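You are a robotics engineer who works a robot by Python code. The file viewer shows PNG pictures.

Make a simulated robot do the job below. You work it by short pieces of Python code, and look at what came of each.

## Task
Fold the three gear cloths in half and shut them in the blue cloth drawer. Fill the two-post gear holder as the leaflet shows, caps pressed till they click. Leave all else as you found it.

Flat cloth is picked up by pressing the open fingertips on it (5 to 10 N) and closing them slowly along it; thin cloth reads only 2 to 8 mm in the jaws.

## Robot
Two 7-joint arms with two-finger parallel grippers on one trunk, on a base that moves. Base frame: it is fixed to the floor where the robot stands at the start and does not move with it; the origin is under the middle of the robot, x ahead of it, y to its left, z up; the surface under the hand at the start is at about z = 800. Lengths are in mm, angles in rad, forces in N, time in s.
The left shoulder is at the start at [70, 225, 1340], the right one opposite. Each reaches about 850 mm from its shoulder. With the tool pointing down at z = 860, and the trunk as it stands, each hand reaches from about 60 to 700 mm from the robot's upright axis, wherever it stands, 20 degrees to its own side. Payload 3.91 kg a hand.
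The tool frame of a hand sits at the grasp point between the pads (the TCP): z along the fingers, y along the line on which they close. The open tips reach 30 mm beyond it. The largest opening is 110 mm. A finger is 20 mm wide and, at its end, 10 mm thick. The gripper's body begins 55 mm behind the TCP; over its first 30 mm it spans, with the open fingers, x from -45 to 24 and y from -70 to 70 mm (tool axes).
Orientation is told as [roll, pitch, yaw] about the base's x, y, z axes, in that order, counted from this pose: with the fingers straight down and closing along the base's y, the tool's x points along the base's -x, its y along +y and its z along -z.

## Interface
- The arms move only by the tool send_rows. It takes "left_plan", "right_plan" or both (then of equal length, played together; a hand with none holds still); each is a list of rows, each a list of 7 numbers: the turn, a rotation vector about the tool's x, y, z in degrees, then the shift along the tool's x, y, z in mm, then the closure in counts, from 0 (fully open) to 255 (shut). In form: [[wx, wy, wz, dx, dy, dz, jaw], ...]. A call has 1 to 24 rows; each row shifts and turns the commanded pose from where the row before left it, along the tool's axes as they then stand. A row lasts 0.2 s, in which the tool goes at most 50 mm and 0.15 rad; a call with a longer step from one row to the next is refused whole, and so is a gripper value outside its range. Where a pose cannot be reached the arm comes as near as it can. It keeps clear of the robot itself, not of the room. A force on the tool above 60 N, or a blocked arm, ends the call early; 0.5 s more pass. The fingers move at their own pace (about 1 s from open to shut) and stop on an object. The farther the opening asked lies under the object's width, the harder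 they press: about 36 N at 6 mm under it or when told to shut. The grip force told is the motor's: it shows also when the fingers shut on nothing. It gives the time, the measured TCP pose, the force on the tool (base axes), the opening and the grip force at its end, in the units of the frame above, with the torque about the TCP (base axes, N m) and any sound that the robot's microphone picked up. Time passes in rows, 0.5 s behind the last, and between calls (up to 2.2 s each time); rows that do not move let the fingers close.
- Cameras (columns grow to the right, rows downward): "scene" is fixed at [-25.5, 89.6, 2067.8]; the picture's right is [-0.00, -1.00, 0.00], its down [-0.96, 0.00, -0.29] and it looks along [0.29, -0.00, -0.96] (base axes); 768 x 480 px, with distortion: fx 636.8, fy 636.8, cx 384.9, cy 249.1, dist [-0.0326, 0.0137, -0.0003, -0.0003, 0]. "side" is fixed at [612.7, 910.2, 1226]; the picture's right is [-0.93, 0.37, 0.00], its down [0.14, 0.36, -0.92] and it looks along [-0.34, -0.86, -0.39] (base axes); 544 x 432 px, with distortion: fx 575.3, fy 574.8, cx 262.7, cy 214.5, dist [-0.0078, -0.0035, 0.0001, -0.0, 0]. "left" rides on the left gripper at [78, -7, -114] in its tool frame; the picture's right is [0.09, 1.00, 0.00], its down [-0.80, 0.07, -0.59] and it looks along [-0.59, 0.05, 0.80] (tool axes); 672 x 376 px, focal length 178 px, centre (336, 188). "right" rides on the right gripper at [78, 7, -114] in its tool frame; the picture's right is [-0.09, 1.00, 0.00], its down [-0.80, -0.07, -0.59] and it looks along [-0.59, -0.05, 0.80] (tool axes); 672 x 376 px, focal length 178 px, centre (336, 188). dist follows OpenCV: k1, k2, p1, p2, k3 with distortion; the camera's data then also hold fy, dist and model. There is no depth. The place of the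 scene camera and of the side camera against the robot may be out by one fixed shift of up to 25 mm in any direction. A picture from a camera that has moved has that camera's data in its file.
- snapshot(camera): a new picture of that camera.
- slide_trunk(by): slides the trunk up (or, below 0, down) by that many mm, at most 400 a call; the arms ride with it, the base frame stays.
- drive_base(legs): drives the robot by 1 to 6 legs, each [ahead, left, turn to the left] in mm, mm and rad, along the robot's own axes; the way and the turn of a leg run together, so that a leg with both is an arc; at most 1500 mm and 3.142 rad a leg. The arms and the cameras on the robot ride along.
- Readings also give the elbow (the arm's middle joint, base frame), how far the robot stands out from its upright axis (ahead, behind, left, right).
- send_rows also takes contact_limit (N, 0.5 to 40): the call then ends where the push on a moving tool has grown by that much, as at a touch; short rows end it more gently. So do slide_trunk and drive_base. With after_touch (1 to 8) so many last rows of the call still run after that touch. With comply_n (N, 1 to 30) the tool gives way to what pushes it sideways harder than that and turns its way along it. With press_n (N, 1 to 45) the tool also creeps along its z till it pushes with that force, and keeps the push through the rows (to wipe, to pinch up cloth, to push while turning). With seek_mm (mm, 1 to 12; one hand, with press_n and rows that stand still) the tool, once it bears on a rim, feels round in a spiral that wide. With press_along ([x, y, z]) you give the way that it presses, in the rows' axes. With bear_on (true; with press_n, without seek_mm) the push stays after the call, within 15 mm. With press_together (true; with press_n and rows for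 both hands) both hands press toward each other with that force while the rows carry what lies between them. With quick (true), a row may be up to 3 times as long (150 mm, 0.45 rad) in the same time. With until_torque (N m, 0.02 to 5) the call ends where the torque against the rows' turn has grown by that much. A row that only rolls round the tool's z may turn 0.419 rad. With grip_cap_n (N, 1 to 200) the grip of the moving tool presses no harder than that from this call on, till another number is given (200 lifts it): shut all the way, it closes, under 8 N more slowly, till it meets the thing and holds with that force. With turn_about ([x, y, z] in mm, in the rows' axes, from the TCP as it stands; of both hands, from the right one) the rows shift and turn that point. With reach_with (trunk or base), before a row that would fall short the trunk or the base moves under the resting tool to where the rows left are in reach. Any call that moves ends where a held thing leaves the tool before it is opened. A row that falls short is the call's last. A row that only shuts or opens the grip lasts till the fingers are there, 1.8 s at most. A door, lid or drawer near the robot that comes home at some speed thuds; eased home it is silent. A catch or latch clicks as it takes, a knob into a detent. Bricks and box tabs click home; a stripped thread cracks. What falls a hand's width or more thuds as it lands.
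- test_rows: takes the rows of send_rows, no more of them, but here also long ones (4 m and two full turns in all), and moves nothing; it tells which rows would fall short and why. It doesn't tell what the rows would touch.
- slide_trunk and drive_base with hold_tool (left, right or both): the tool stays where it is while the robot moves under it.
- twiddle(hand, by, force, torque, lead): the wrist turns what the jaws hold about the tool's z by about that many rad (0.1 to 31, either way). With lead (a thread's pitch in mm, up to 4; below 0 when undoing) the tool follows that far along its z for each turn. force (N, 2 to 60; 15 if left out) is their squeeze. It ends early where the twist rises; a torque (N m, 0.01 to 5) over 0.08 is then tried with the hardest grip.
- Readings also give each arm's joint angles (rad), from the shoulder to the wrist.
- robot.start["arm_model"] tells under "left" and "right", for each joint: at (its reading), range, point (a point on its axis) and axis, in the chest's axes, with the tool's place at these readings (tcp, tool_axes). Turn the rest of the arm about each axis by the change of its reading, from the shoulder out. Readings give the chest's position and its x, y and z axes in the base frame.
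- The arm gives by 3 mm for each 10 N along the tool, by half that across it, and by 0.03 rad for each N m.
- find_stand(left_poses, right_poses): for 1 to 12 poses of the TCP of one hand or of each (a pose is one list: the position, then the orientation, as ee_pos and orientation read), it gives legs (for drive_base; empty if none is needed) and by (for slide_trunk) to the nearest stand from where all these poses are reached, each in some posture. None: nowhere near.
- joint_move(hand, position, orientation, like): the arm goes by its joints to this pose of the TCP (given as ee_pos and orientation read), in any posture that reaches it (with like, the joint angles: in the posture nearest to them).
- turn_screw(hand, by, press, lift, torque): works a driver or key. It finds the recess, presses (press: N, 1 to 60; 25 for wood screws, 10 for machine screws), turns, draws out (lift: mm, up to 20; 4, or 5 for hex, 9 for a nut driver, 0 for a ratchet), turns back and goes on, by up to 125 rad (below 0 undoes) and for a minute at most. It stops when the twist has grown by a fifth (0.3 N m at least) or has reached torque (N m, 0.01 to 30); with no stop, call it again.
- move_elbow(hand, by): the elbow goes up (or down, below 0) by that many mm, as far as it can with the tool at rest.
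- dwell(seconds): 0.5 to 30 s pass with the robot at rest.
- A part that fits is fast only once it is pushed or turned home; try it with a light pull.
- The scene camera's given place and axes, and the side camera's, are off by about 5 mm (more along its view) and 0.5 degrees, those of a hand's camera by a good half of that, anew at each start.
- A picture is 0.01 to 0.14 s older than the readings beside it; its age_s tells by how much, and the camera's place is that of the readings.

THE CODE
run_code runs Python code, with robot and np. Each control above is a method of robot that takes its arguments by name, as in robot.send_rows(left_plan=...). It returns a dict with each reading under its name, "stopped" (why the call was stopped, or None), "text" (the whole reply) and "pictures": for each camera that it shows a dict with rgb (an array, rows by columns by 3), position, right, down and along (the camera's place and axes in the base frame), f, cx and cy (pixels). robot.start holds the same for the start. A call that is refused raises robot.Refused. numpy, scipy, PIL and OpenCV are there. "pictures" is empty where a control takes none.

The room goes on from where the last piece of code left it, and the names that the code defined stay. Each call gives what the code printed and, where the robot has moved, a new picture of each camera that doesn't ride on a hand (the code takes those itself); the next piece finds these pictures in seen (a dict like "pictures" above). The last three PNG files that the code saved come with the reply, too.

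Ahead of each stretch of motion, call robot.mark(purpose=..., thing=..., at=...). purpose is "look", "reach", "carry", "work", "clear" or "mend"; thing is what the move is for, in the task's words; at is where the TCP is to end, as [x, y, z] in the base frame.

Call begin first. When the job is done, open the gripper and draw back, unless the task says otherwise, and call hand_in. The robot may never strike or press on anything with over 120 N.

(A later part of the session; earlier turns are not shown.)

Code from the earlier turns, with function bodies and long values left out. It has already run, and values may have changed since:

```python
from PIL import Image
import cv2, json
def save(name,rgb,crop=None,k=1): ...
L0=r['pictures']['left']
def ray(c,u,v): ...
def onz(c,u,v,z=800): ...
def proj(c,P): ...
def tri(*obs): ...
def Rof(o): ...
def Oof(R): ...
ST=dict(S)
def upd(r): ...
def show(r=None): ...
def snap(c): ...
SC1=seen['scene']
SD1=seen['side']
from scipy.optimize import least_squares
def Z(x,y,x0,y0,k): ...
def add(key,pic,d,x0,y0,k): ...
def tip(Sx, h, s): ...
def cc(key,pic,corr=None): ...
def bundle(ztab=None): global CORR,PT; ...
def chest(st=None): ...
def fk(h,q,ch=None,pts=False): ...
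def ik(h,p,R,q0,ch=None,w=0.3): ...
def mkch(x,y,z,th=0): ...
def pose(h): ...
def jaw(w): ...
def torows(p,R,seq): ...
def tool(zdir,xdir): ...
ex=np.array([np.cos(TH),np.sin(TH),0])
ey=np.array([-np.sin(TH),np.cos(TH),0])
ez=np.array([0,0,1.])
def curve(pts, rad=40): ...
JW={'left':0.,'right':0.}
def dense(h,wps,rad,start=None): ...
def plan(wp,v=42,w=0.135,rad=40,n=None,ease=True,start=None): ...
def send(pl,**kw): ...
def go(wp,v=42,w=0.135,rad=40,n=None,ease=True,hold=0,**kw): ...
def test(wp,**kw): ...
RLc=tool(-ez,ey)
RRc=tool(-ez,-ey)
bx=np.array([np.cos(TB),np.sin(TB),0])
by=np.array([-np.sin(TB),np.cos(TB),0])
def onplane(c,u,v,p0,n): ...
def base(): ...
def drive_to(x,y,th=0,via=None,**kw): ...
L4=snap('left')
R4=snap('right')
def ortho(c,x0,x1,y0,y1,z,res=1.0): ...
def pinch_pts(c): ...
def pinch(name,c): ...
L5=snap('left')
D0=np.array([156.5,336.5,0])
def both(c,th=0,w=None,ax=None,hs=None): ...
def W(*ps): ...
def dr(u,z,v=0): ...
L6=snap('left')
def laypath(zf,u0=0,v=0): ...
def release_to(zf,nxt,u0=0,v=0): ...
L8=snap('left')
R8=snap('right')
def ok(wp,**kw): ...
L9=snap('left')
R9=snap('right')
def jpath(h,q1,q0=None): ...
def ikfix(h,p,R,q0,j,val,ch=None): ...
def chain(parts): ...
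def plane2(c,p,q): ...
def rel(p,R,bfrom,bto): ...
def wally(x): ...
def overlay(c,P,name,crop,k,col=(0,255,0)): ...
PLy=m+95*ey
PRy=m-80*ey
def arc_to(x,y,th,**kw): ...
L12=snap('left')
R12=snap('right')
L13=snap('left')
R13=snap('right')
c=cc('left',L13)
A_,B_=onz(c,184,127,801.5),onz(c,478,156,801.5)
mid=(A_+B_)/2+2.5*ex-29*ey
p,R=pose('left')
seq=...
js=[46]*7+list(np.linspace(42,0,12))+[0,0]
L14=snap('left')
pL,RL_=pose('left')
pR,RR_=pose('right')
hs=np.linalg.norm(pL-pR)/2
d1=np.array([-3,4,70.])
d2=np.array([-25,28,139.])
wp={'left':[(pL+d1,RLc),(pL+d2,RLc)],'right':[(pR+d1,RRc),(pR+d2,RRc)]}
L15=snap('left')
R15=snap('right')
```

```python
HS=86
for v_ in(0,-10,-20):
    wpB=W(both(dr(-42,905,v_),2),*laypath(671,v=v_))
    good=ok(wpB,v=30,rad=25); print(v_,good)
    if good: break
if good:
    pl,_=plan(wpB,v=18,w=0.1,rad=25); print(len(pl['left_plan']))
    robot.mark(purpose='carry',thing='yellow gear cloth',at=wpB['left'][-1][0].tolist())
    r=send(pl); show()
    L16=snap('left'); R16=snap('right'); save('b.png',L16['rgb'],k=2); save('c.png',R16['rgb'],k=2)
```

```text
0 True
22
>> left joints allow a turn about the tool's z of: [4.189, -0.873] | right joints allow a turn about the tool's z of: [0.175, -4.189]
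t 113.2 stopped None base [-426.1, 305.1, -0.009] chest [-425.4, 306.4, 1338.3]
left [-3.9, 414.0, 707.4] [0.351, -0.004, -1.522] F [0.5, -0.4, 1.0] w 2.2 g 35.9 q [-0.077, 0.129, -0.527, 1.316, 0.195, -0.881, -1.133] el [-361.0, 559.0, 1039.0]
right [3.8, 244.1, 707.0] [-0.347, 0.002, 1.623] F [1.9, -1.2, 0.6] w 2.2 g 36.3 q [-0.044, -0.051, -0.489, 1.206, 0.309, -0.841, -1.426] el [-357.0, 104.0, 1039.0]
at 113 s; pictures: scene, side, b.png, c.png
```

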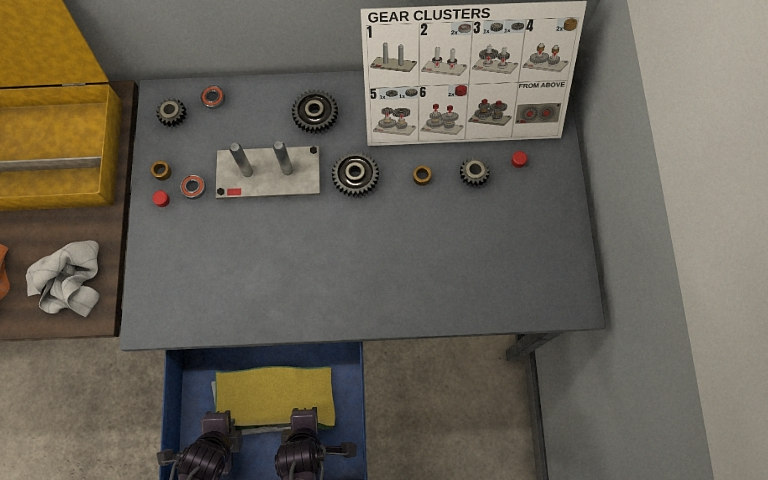

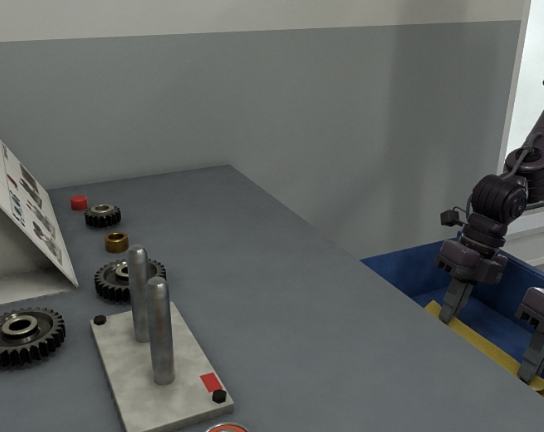

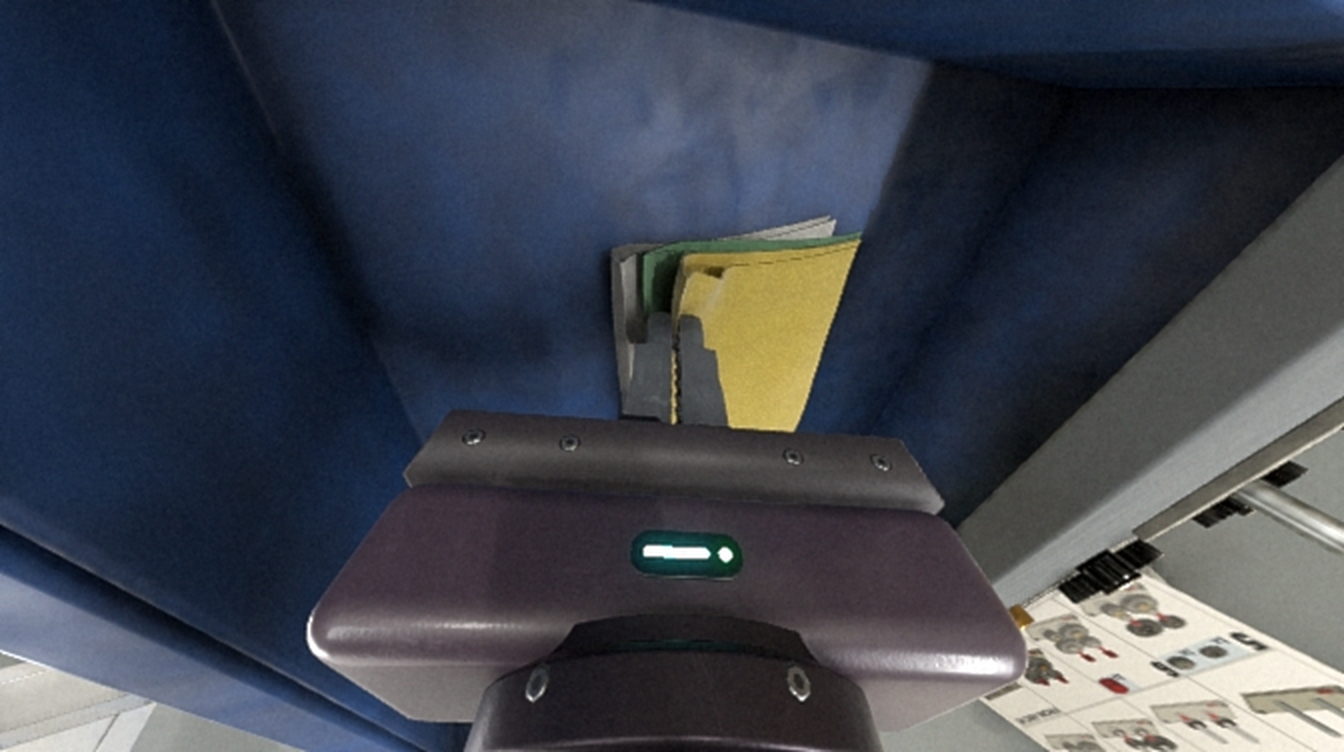

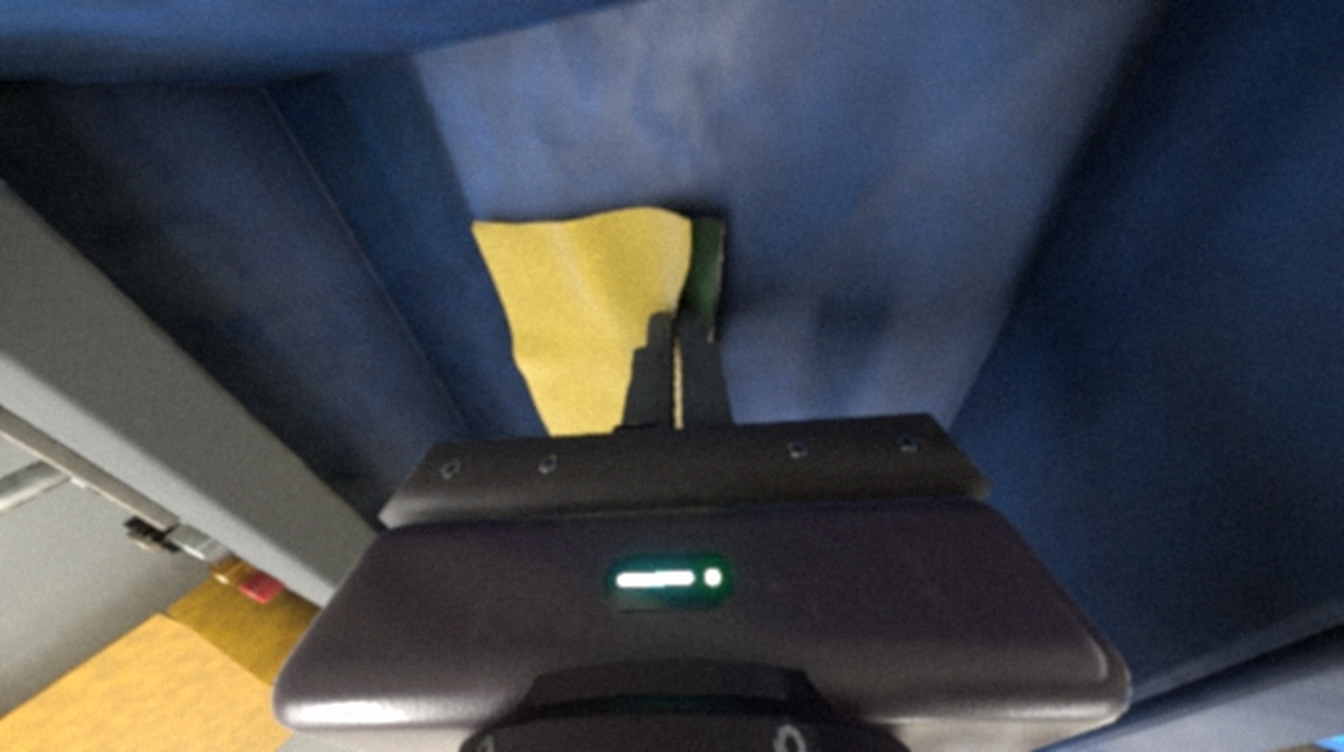

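```python
pit=np.radians(33); zp=bx*np.cos(pit)-ez*np.sin(pit); Rp=tool(zp,by)
face=lambda out: dr(14.5-out,705,88)   # point on the drawer front
a1=both(dr(-158,671+38),20,16); a2=both(dr(-150,835),20,16)
Rm=tool(bx*np.cos(0.8)-ez*np.sin(0.8),by)
RZ=tool(-ez,[-1,0,0])
wp={'left':[a1[0],a2[0],(face(297+40)+[0,0,115]-30*Rm[:,2],Rm,8),(face(297+26)-30*zp,Rp,0)],
    'right':[a1[1],a2[1],([-20,150,950],tool(-ez,[-1,-1,0]),40),([-20,70,1000],RZ,60)]}
JW['left']=JW['right']=jaw(15)
good=ok(wp,v=36,rad=45); print(good,face(297))
if good:
    pl,_=plan(wp,v=34,rad=45); print(len(pl['left_plan']))
    pl={k:[[0,0,0,0,0,0,jaw(15)]]+v for k,v in pl.items()}
    robot.mark(purpose='reach',thing='blue cloth drawer',at=wp['left'][-1][0].tolist())
    r=send(pl); show()
    L17=snap('left'); R17=snap('right'); save('b.png',L17['rgb'],k=2); save('c.png',R17['rgb'],k=2)
    save('a.png',snap('scene')['rgb'],(150,330,400,480),5)
```

```text
TEST right hand would fall short: row 13, 14, 15, 16, 17, 18, 19 (row 13: the arm would meet the robot's body; short by 6.0 mm and 0.035 rad; another posture of the arm reaches the last pose; with reach_with the robot looks for a place from which the rows are in reach)
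False [-129.9  410.8  705. ]
at 113 s; pictures: scene, side
```

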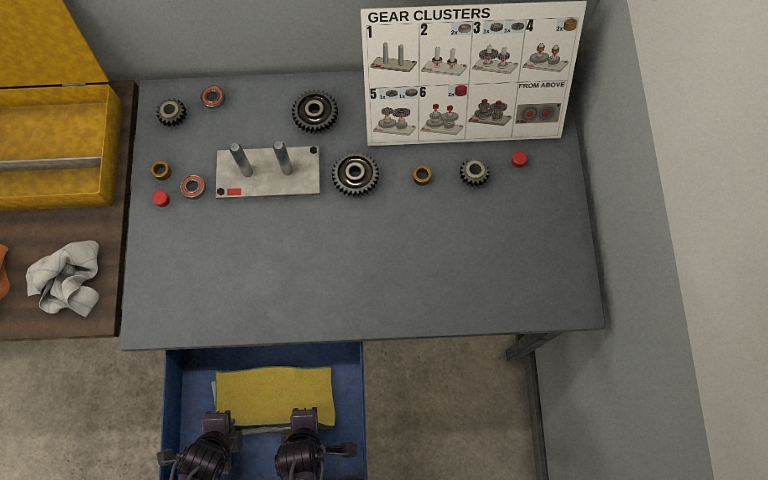

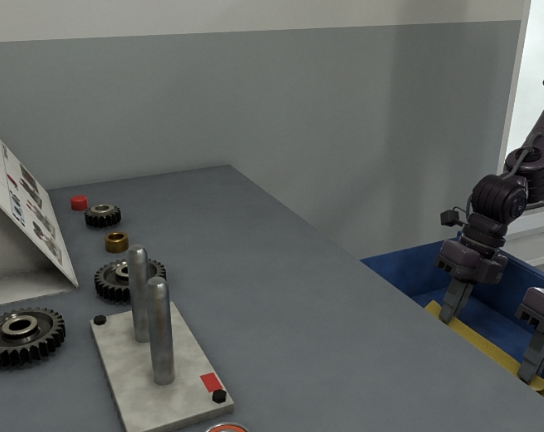

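```python
wp['right']=[a1[1],a2[1],([-10,150,920],RRc,40),([-10,70,960],RRc,60)]
good=ok(wp,v=36,rad=45); print(good)
if good:
    pl,_=plan(wp,v=34,rad=45); print(len(pl['left_plan']))
    pl={k:[[0,0,0,0,0,0,jaw(15)]]+v for k,v in pl.items()}
    robot.mark(purpose='reach',thing='blue cloth drawer',at=wp['left'][-1][0].tolist())
    r=send(pl); show()
    L17=snap('left'); R17=snap('right'); save('b.png',L17['rgb'],k=2); save('c.png',R17['rgb'],k=2)
    save('a.png',snap('scene')['rgb'],(150,330,400,480),5)
```

```text
True
15
>> left joints allow a turn about the tool's z of: [2.443, -4.538] | right joints allow a turn about the tool's z of: [1.047, -1.571]
t 118.3 stopped None base [-426.1, 305.1, -0.009] chest [-426.2, 305.7, 1338.5]
left [-180.2, 407.9, 721.9] [0.988, 0.003, -1.522] F [-0.9, 1.3, 0.7] w 0.0 g 25.8 q [-0.225, 0.339, -1.365, 1.227, 1.194, -0.241, -0.859] el [-416.0, 612.0, 1056.0]
right [-9.7, 68.6, 959.4] [0.0, -0.007, 1.599] F [0.1, 0.1, -0.9] w 60.9 g 0.0 q [-0.017, 0.164, -0.154, 1.972, 0.449, -1.962, -1.871] el [-347.0, 34.0, 1042.0]
at 118 s; pictures: scene, side, b.png, c.png, a.png
```

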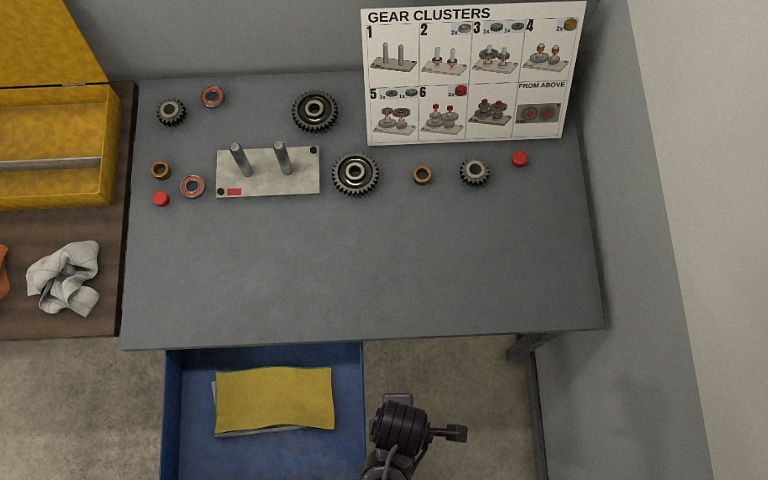

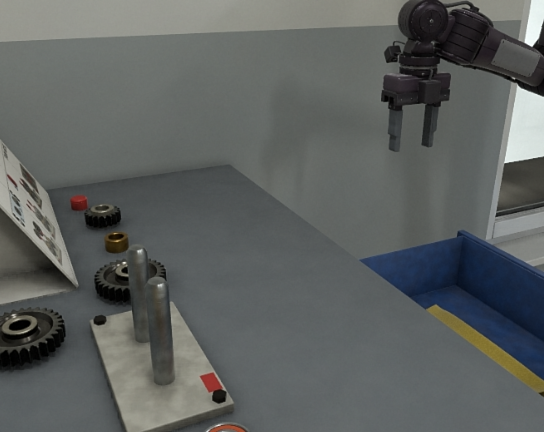

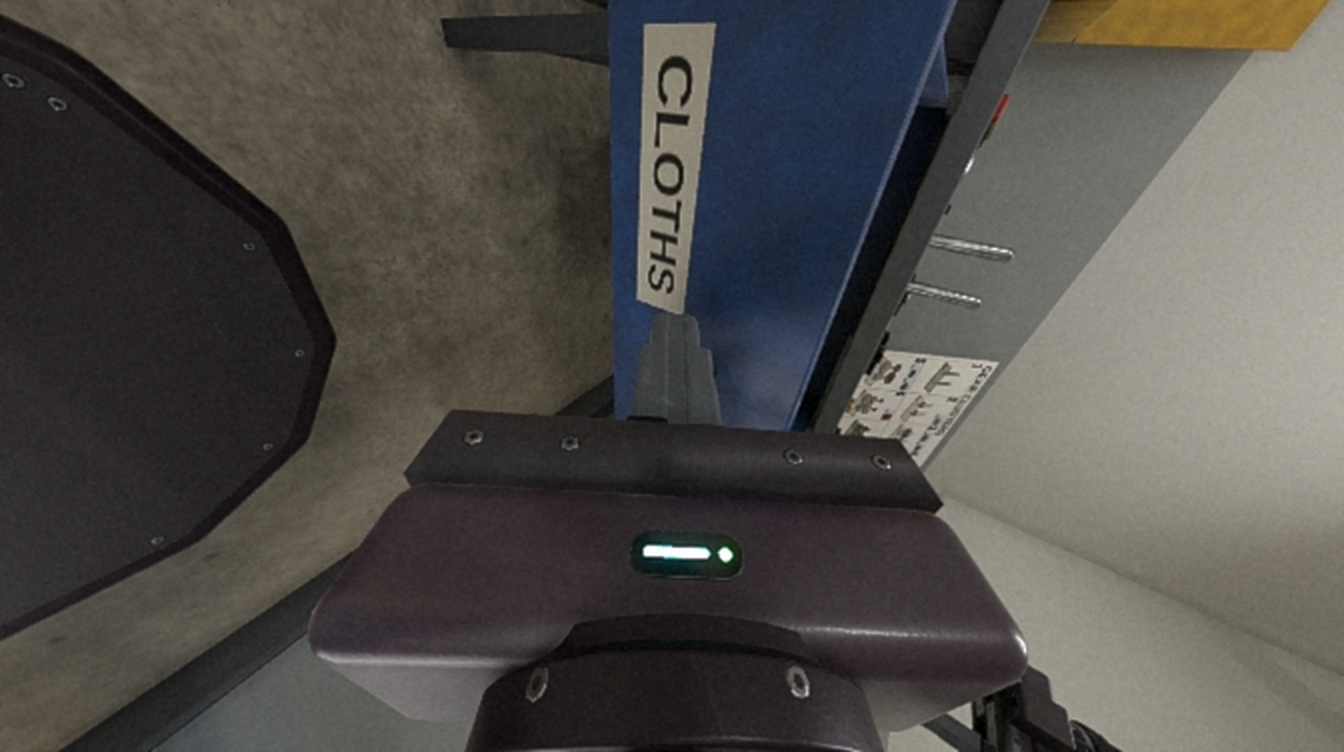

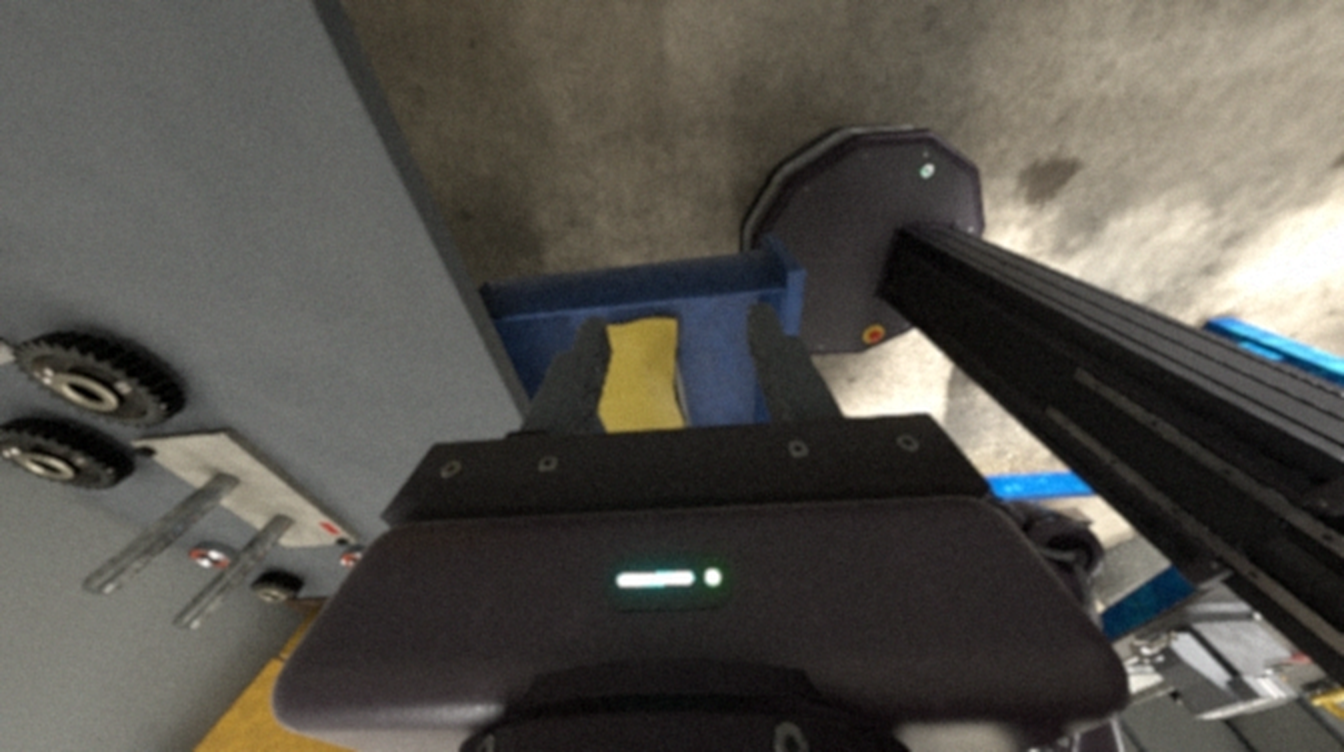

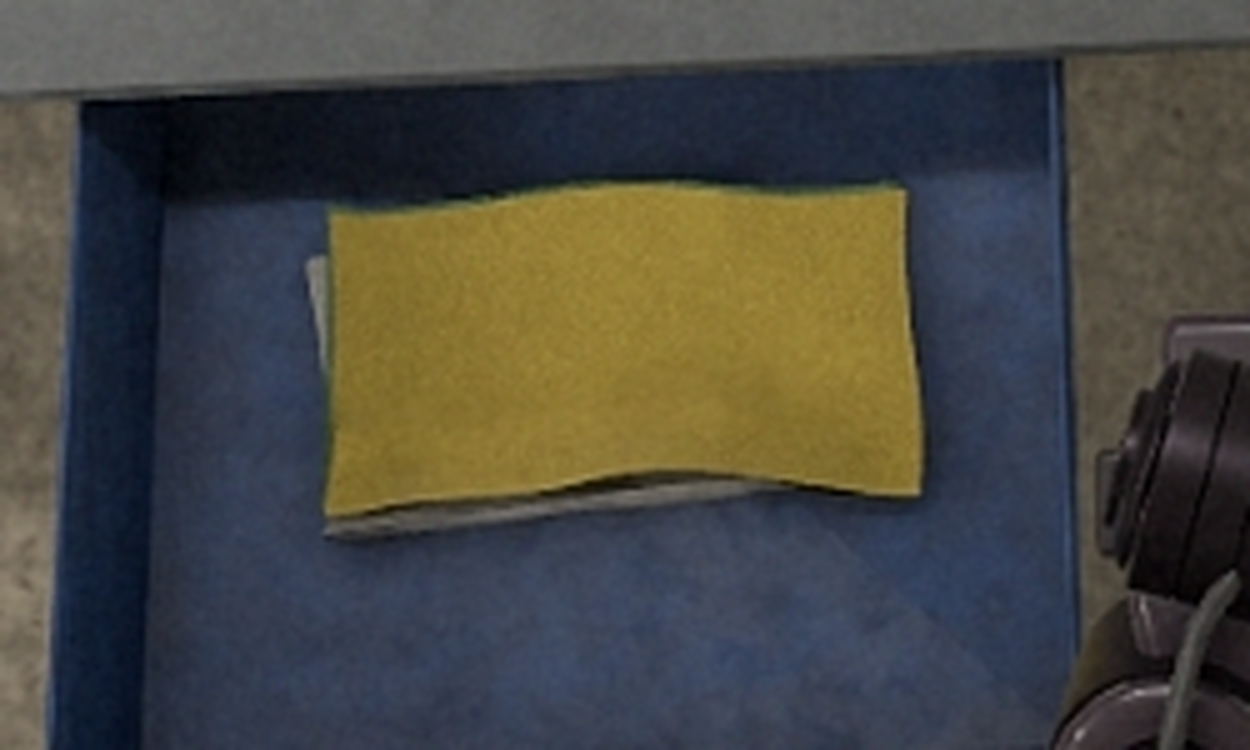

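```python
t1=face(28)-30*zp; t2=face(-3)-30*zp
if ok({'left':[(t2,Rp,0)]},v=30):
    robot.mark(purpose='work',thing='blue cloth drawer',at=t2.tolist())
    r=go({'left':[(t1,Rp,0)]},v=17); show()
    r=go({'left':[(t2,Rp,0)]},v=4,ease=False,contact_limit=14); show()
    p,R=pose('left'); print('tip u',(p+30*R[:,2]-D0)@bx)
    L18=snap('left'); save('b.png',L18['rgb'],k=2); save('a.png',snap('scene')['rgb'],(130,320,400,390),5)
```

```text
>> left joints allow a turn about the tool's z of: [3.84, -2.269]
t 122.7 stopped None base [-426.1, 305.1, -0.009] chest [-426.3, 305.5, 1338.6]
left [109.4, 422.2, 721.5] [0.991, 0.003, -1.522] F [-6.9, 0.8, 4.1] w 0.0 g 25.7 q [0.271, 0.188, -1.105, 0.845, 0.616, -0.314, -0.703] el [-267.0, 568.0, 1054.0]
right [-10.1, 69.2, 959.8] [0.0, -0.007, 1.597] F [-1.6, -1.1, 0.4] w 60.9 g 0.0 q [-0.019, 0.164, -0.155, 1.974, 0.449, -1.962, -1.869] el [-348.0, 34.0, 1042.0]
>> left joints allow a turn about the tool's z of: [3.84, -2.269] | heard: thud | stopped in row 9 (left hand): the force on the tool changed by as much as was asked; the commanded pose now lies on the row's line, as far along as the tool got
t 124.9 stopped stopped in row 9 (left hand): the force on the tool changed by as much as was asked; the commanded pose now lies on the row's line, as far along as the tool got base [-425.8, 305.1, -0.009] chest [-425.5, 305.6, 1338.5]
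left [130.2, 422.5, 720.8] [1.0, -0.005, -1.522] F [-5.1, 2.9, 2.0] w 0.0 g 26.1 q [0.316, 0.148, -1.086, 0.754, 0.581, -0.274, -0.679] el [-253.0, 555.0, 1057.0]
right [-9.5, 69.2, 959.8] [0.0, -0.007, 1.597] F [-0.7, -1.3, -0.1] w 60.9 g 0.1 q [-0.019, 0.164, -0.155, 1.974, 0.449, -1.962, -1.869] el [-347.0, 34.0, 1042.0]
tip u 3.100892892338877
at 125 s; pictures: scene, side, b.png, a.png
```

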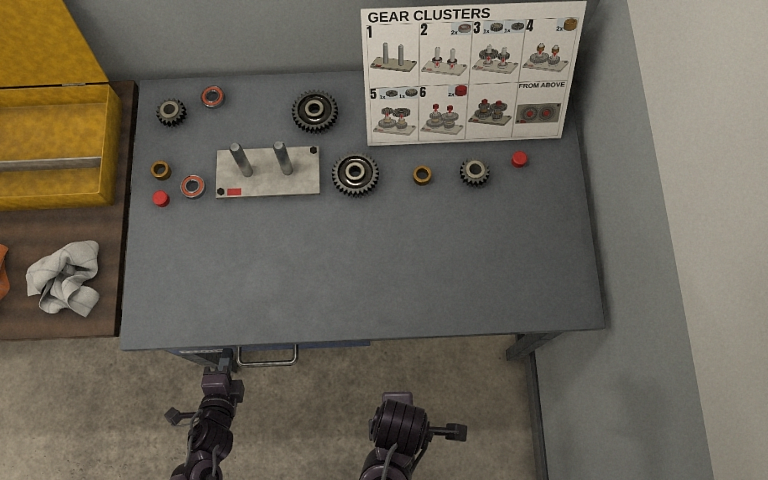

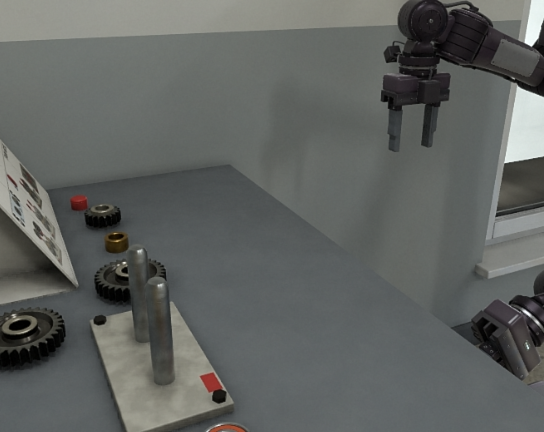

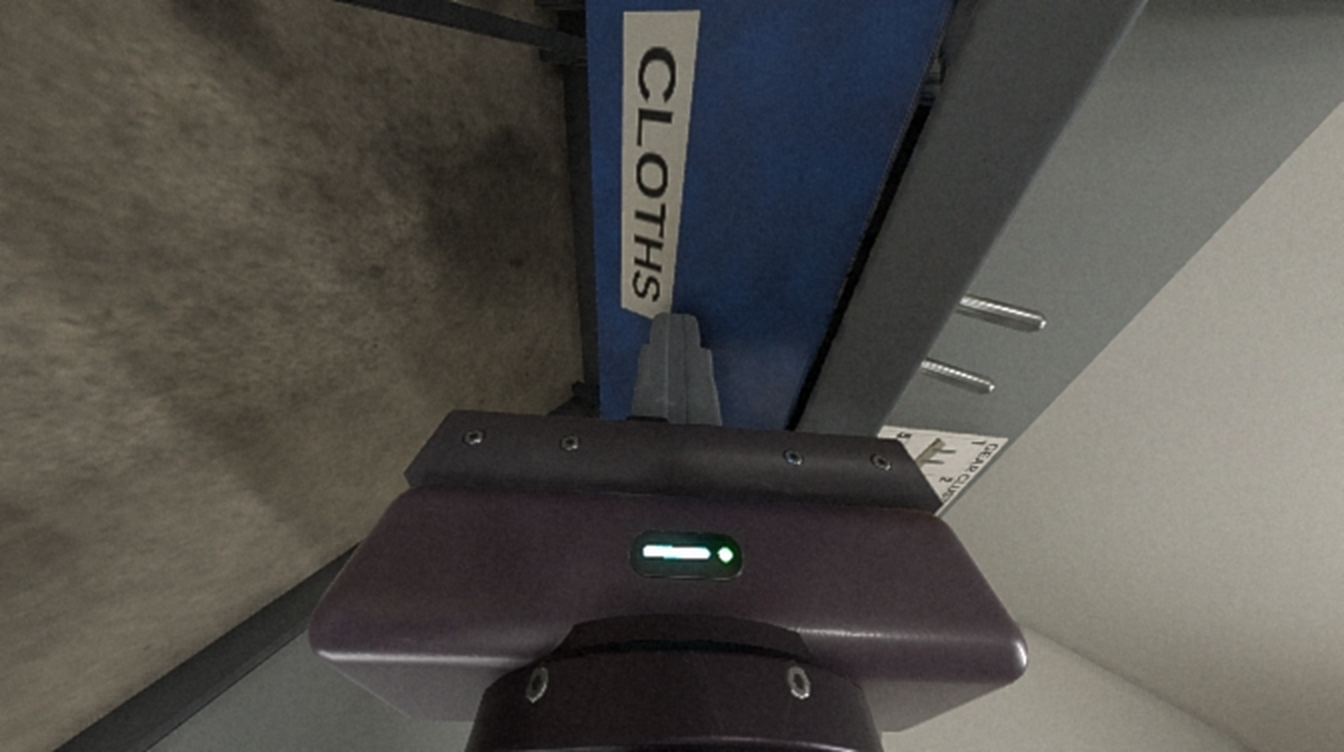

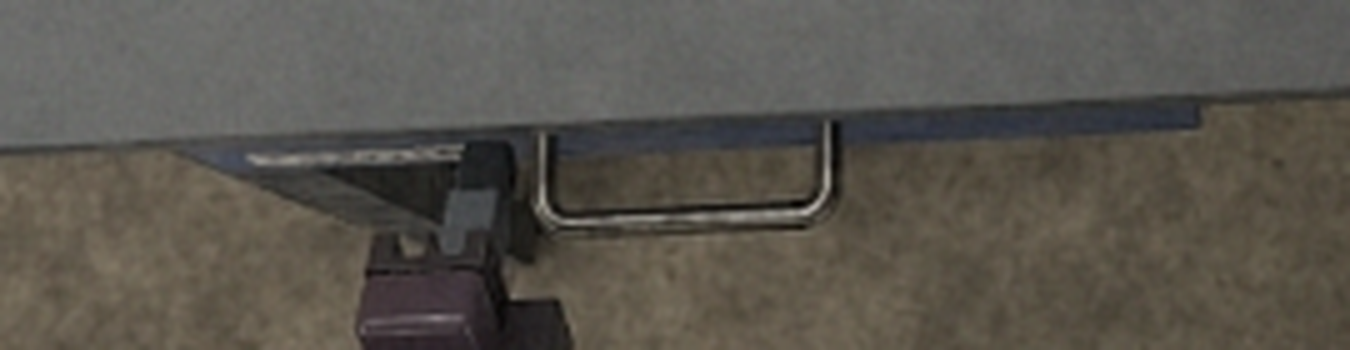

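```python
def tile(items,name,cols=2):
    ims=[Image.fromarray(p['rgb']).crop(c).resize((int((c[2]-c[0])*k),int((c[3]-c[1])*k)),Image.LANCZOS) for p,c,k in items]
    w=max(i.width for i in ims); h=max(i.height for i in ims); rows=(len(ims)+cols-1)//cols
    T=Image.new('RGB',(w*cols,h*rows))
    for i,im in enumerate(ims): T.paste(im,((i%cols)*w,(i//cols)*h))
    T.save(name)
tile([(SD1,(0,290,100,380),7),(L9,(440,170,540,260),7),(SD1,(60,180,160,270),7),(L14,(465,170,565,260),7)],'a.png')
# leaflet rectified from several views
a=cc('scene',SC1)
c1=onz(a,367.5,145.5,801); c2=onz(a,561,138,801); print(c1,c2)
tile([(L12,(470,100,672,376),4),(R13,(0,150,202,376),4)],'b.png')
tile([(R9,(0,90,202,340),4),(L0,(0,230,202,376),4)],'c.png')
```

```text
[587.2 130.5 801. ] [ 606.6 -290.6  801. ]
at 125 s; pictures: a.png, b.png, c.png
```

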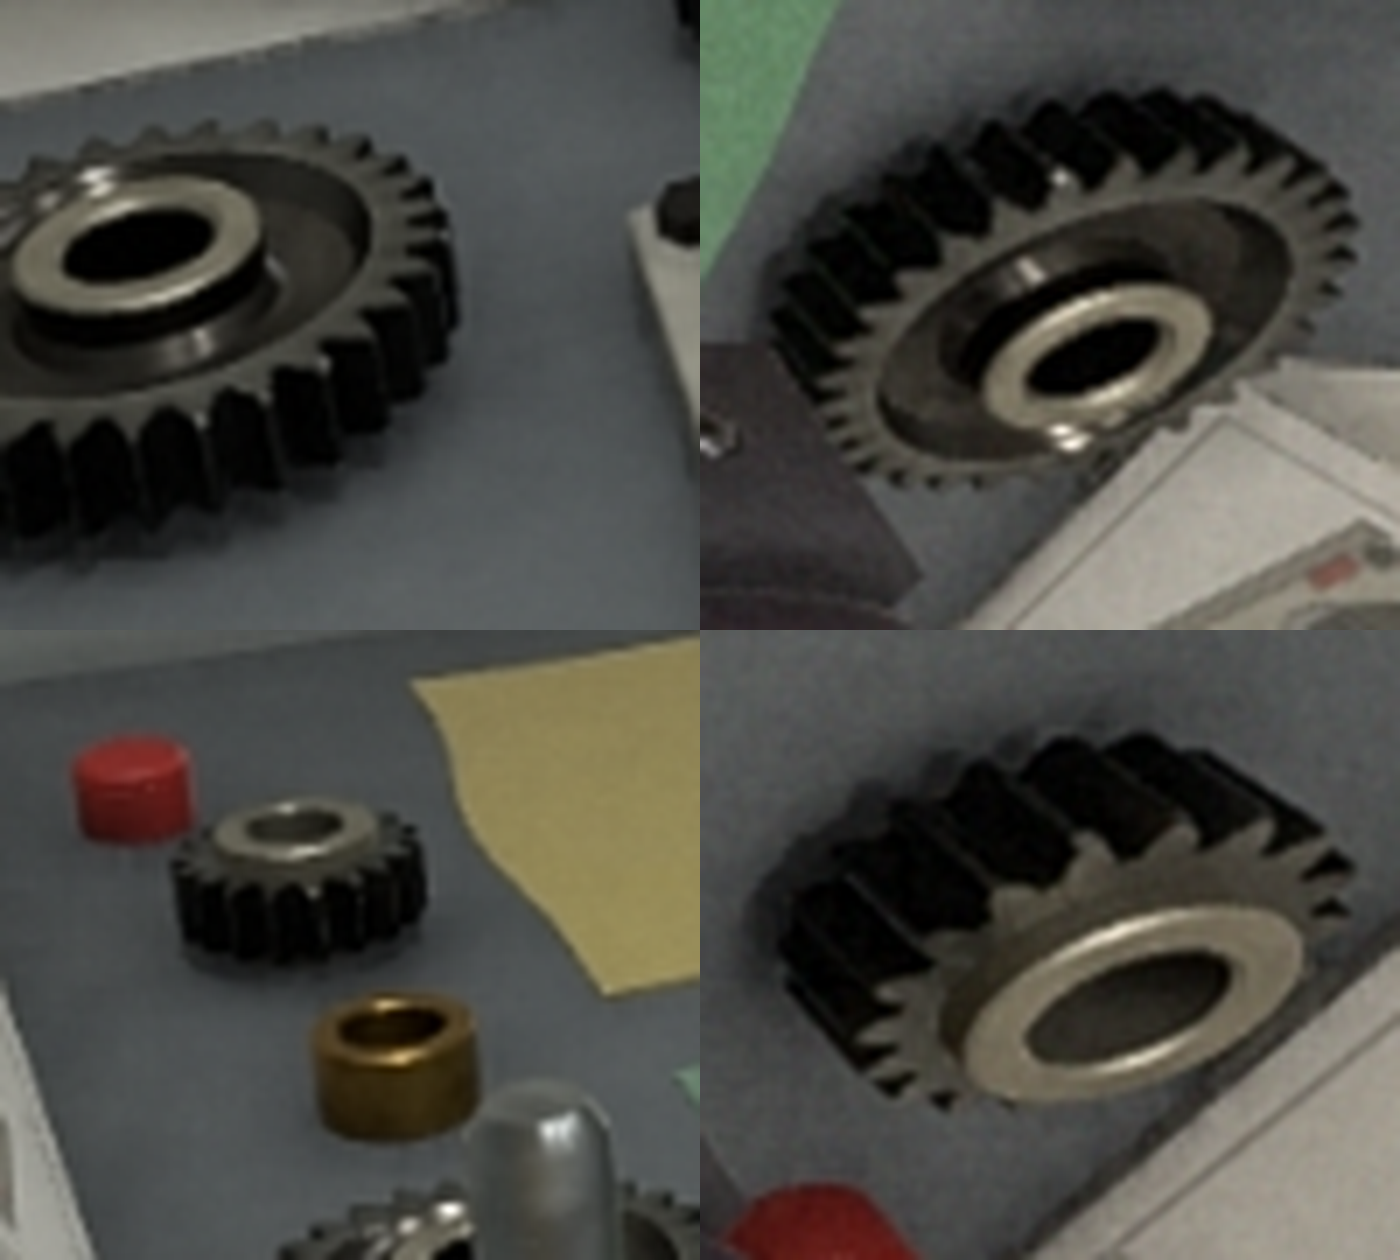

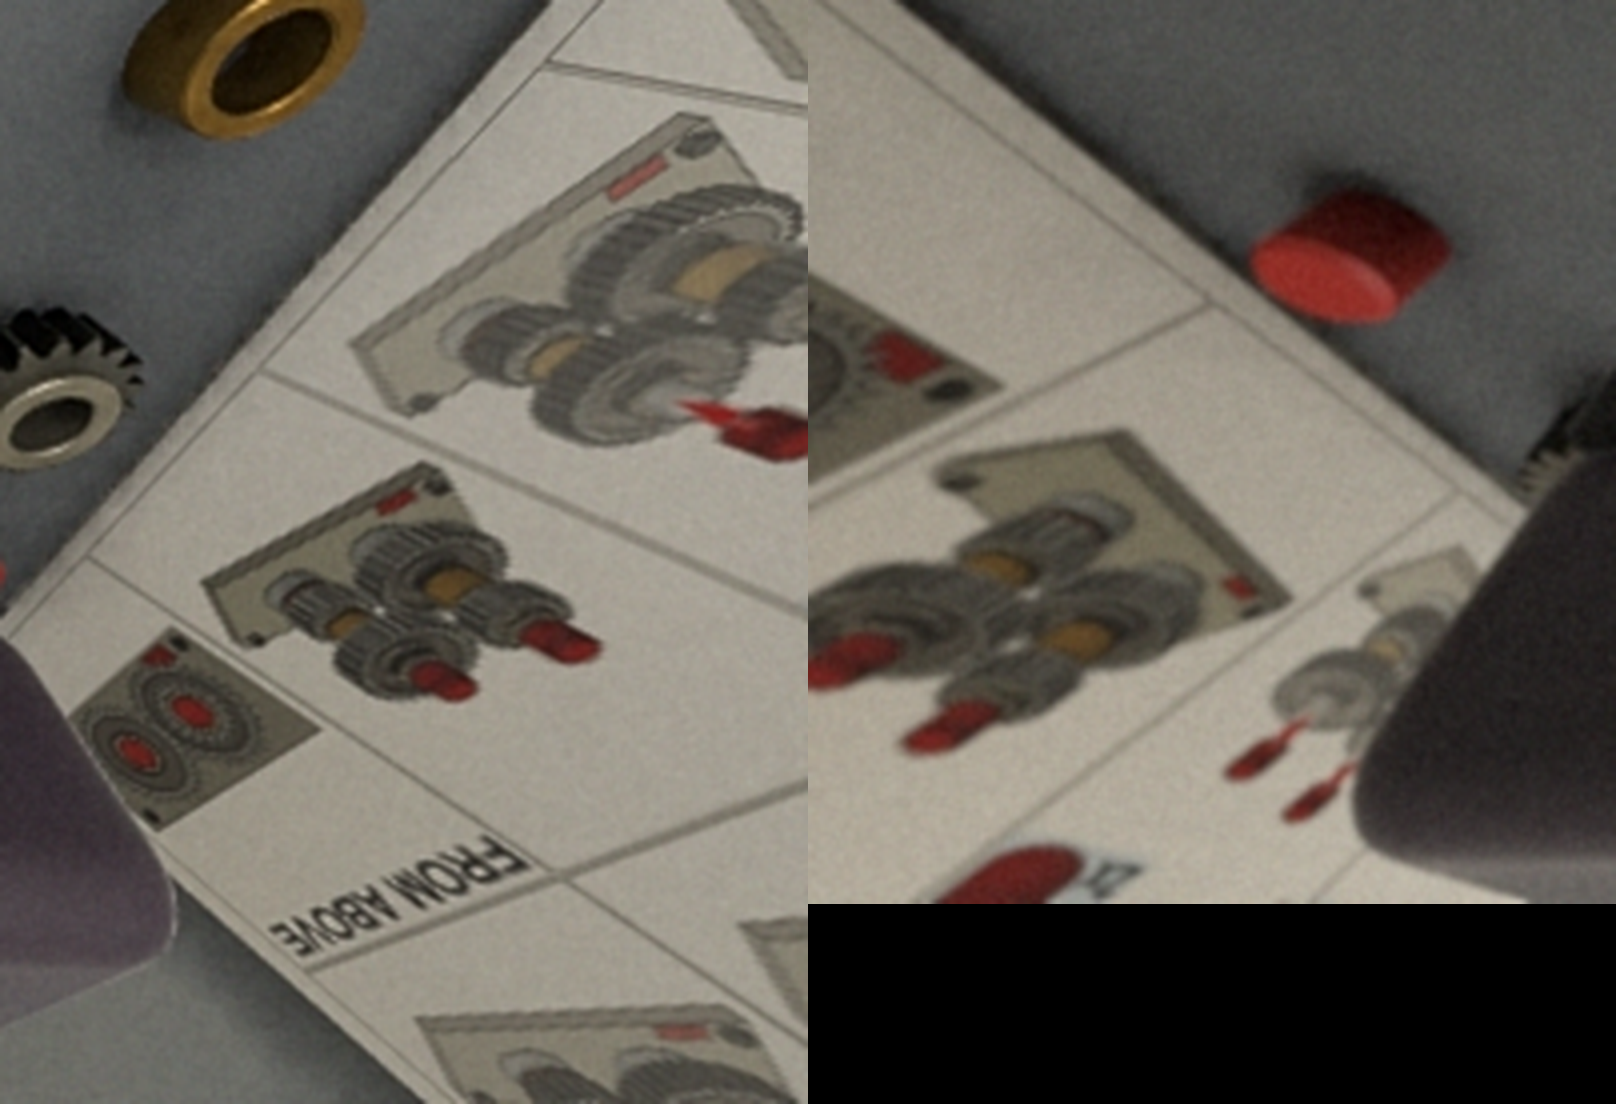

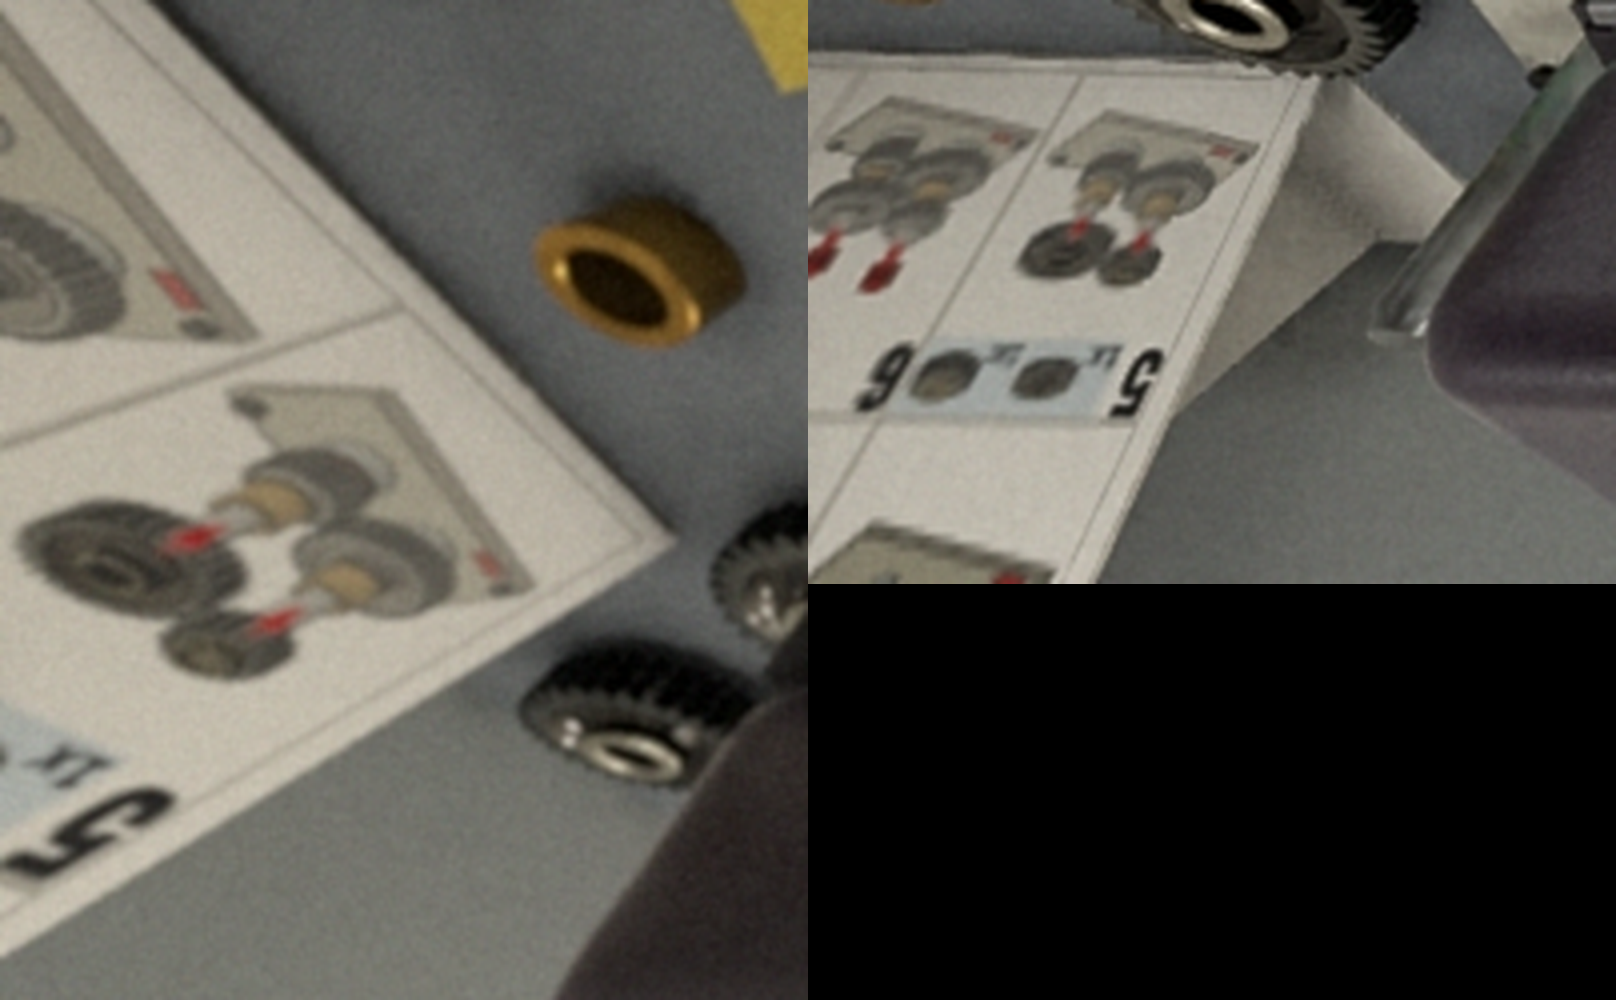

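```python
def circ(c,r,n=72,a0=0,a1=360):
    t=np.radians(np.linspace(a0,a1,n,endpoint=False)); return np.c_[c[0]+r*np.cos(t),c[1]+r*np.sin(t),np.full(n,c[2])]
def samp(img,uv):
    uv=uv.astype(np.float32)-0.5; return cv2.remap(img,uv[...,0],uv[...,1],cv2.INTER_CUBIC,borderMode=cv2.BORDER_REPLICATE)
FEAT={'gray':lambda f:f.mean(2),'red':lambda f:f[...,0]-f[...,1],'warm':lambda f:f[...,0]-f[...,2],'R':lambda f:f[...,0]}
def edgepts(c,cen,r,feat,pol,rng=2.5,n=72,thr=4,ang=None):
    img=FEAT[feat](c['rgb'].astype(np.float32)); P=circ(cen,r,n); uv=proj(c,P); uo=proj(c,circ(cen,r+0.5,n))
    tg=np.roll(uv,-1,0)-np.roll(uv,1,0); nr=np.c_[tg[:,1],-tg[:,0]]; nr/=np.linalg.norm(nr,axis=1)[:,None]; nr*=np.sign(((uo-uv)*nr).sum(1))[:,None]
    s=np.arange(-rng-.5,rng+.51,0.1); pr=samp(img,uv[:,None]+s[None,:,None]*nr[:,None]); g=pol*(pr[:,10:]-pr[:,:-10]); sm=s[5:-5]
    k=g.argmax(1); gm=g.max(1); okk=(gm>thr)&(k>0)&(k<len(sm)-1)&(uv[:,0]>2)&(uv[:,0]<img.shape[1]-2)&(uv[:,1]>2)&(uv[:,1]<img.shape[0]-2)
    if ang is not None: okk&=ang(P)
    return (uv+sm[k][:,None]*nr)[okk],nr[okk],np.where(okk)[0]
def fitcircles(views,cen,rings,fixz=False,fixr=False,it=(3,2,1.5),n=72,ang=None):
    # rings: list of (r, feat, polarity outward)
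    x=np.r_[cen,[q[0] for q in rings]].astype(float); x00=x.copy()
    for rng in it:
        E=[(c,j,*edgepts(c,x[:3],x[3+j],q[1],q[2],rng,n,ang=ang)) for c in views for j,q in enumerate(rings)]
        def f(y):
            e=[((proj(c,circ(y[:3],y[3+j],n)[ix])-pts)*nr).sum(1) for c,j,pts,nr,ix in E if len(ix)]
            return np.concatenate(e+[[(y[2]-x00[2])*(100 if fixz else 0.01)],(y[3:]-x00[3:])*(100 if fixr else 0.01)])
        s=least_squares(f,x,loss='cauchy',f_scale=0.4); x=s.x
    return x,float(np.median(np.abs(s.fun))),len(s.fun)
def ovl(items,name,cols=3,half=None,size=480):
    T=[]
    for c,curves in items:
        uv=np.vstack([proj(c,P) for P in curves]); m=(uv.min(0)+uv.max(0))/2; hw=half or max(np.ptp(uv,axis=0).max()*0.8,14); k=size/(2*hw)
        M=np.array([[k,0,-(m[0]-hw-0.5)*k-0.5],[0,k,-(m[1]-hw-0.5)*k-0.5]]); im=cv2.warpAffine(c['rgb'],M,(size,size),flags=cv2.INTER_LANCZOS4)
        im=(255*(im/255.)**0.7).astype(np.uint8)
        for u,v in uv: cv2.circle(im,(int((u-m[0]+hw)*k),int((v-m[1]+hw)*k)),1,(0,255,0),-1)
        T.append(im)
    while len(T)%cols: T.append(np.zeros_like(T[0]))
    Image.fromarray(np.vstack([np.hstack(T[i:i+cols]) for i in range(0,len(T),cols)])).save(name)
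bundle(801.3)
a=cc('scene',SC1); b=cc('side',SD1)
zz=lambda x,y:Z(x,y,110,60,5)
init={'B1':tri((a,*zz(411,628)),(cc('left',L4),481,192.5),(cc('left',L6),612,115.5))[0],
'B2':tri((a,*zz(512,178)),(cc('left',L4),608,220),(cc('left',L15),597,234.5))[0],
'S1':tri((a,*zz(249,545)),(cc('left',L4),558,146))[0],
'S2':tri((a,*Z(511,216,320,130,5)),(cc('left',L12),538,114),(b,*Z(326,269,0,140,2.8)))[0],
'C1':tri((a,*zz(250,686)),(cc('left',L4),494,145))[0],
'C2':tri((a,*Z(1000,138,320,130,5)),(cc('right',R12),149,177),(b,*Z(220,162,0,140,2.8)))[0],
'G1':tri((a,*zz(1021,238)),(b,*Z(56,516,0,140,2.8)),(cc('right',R8),125,263))[0],
'G2':tri((a,*zz(1224,555)),(cc('left',L9),497,220.5),(cc('right',R8),176,226))[0],
'g1':tri((a,*zz(296,244)),(cc('left',L15),653,210),(cc('right',R4),147,279))[0],
'g2':tri((a,*Z(776,193,320,130,5)),(cc('left',L12),484.5,205),(b,*Z(288,191,0,140,2.8)))[0]}
for k,v in init.items(): print(k,v)
```

```text
z 801.3923066444653 {'scene': (array([ -0.9,   1.3, -12.5]), [-0.26, -0.08, -0.21]), 'side': (array([  0.2, -17.5,  -8.5]), [-0.04, 0.44, 0.18]), 'left': (array([ 0.6, -0.9, -7.3]), [-0.09, -0.29, -0.14]), 'right': (array([-1.1, -1.2,  0.6]), [-0.04, -0.6, 0.07])}
big [('left', 'wFL', array([-1.6,  0.2])), ('side', 'k1', array([-0.9, -1.8]))]
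B1 [489.5 499.9 810.3]
B2 [704.4 475.2 809.3]
S1 [525.4 571.  816.1]
S2 [512.2  14.5 821.3]
C1 [461.4 563.7 814. ]
C2 [ 551.4 -195.7  819.1]
G1 [662.1 244.7 830.9]
G2 [514.6 155.5 830. ]
g1 [663.5 561.4 827.1]
g2 [518.9 -95.2 831.1]
at 125 s; pictures: none, as the robot has not moved
```

```python
RINGS={'B':[(20.5,'warm',-1),(15.5,'warm',1)],'S':[(19,'warm',-1),(12,'warm',1)],'C':[(15,'R',-1)],'G':[(19.5,'gray',-1),(11.5,'gray',1)],'g':[(19.5,'gray',-1),(11.5,'gray',1)]}
VIEWS={'B1':[('scene',SC1),('left',L4),('left',L5),('left',L6),('left',L15),('right',R15)],
'B2':[('scene',SC1),('left',L4),('left',L15)],
'S1':[('scene',SC1),('left',L4),('left',L5)],
'S2':[('scene',SC1),('side',SD1),('left',L12),('left',L13),('right',R8),('right',R9)],
'G1':[('scene',SC1),('side',SD1),('right',R8)],
'G2':[('scene',SC1),('left',L8),('left',L9),('right',R8),('right',R17)],
'g1':[('scene',SC1),('right',R4)],
'g2':[('scene',SC1),('side',SD1),('left',L12),('left',L14)]}
PV={}; items=[]
for n,vs in VIEWS.items():
    for i,(k,pic) in enumerate(vs):
        c=cc(k,pic); x,e,m=fitcircles([c],init[n],RINGS[n[0]],fixz=True,it=(3,2.5,2,1.5)); PV[n,i]=x
        print(n,i,k,x,round(e,2),m); items.append((c,[circ(x[:3],r,36) for r in x[3:]]))
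ovl(items[:16],'a.png',4,size=360); ovl(items[16:],'b.png',4,size=360)
```

```text
B1 0 scene [488.8 499.4 810.3  22.7  16. ] 0.1 147
B1 1 left [490.4 496.  810.3  22.6  16.7] 0.12 147
B1 2 left [491.5 495.3 810.3  22.7  16.8] 0.12 147
B1 3 left [490.7 498.2 810.3  22.5  16.6] 0.12 147
B1 4 left [491.3 498.8 810.3  22.8  15.8] 0.2 147
B1 5 right [495.3 505.1 810.3  23.5  15.4] 0.36 146
B2 0 scene [703.9 475.2 809.3  22.8  15.9] 0.1 147
B2 1 left [709.1 471.3 809.3  22.7  16.4] 0.18 147
B2 2 left [709.2 474.6 809.3  22.7  14.8] 0.27 144
S1 0 scene [525.3 570.9 816.1  18.9  12.1] 0.11 147
S1 1 left [528.3 568.2 816.1  19.3  12.2] 0.33 147
S1 2 left [530.4 567.5 816.1  19.6  12.4] 0.31 146
S2 0 scene [512.3  13.9 821.3  19.   12.2] 0.11 147
S2 1 side [513.   15.8 821.3  19.6  11. ] 0.21 147
S2 2 left [510.4  13.3 821.3  18.7  12. ] 0.23 147
S2 3 left [510.6  12.6 821.3  18.8  11.9] 0.31 146
S2 4 right [512.6  13.7 821.3  19.   11.9] 0.35 147
S2 5 right [512.7  13.7 821.3  18.9  11.4] 0.29 146
G1 0 scene [661.2 245.7 830.9  19.8  12.6] 0.1 147
G1 1 side [661.7 245.7 830.9  19.9  12. ] 0.16 139
G1 2 right [664.6 246.9 830.9  21.9  10.2] 0.23 138
G2 0 scene [514.4 155.2 830.   19.7  13.1] 0.11 147
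G2 1 left [512.9 154.7 830.   20.1  11.2] 0.2 140
G2 2 left [513.7 154.1 830.   20.2  11.5] 0.2 141
G2 3 right [516.7 157.  830.   21.2  11. ] 0.36 147
G2 4 right [519.9 155.9 830.   21.4  10. ] 0.31 135
g1 0 scene [661.1 561.  827.1  19.9  12.4] 0.1 147
g1 1 right [671.2 570.3 827.1  21.6  10.9] 0.24 146
g2 0 scene [519.1 -96.5 831.1  19.6  12.6] 0.1 147
g2 1 side [518.9 -94.8 831.1  19.8  12. ] 0.11 147
g2 2 left [517.3 -96.5 831.1  20.   12.1] 0.11 142
g2 3 left [517.6 -97.1 831.1  20.   11.9] 0.19 147
at 125 s; pictures: a.png, b.png
```

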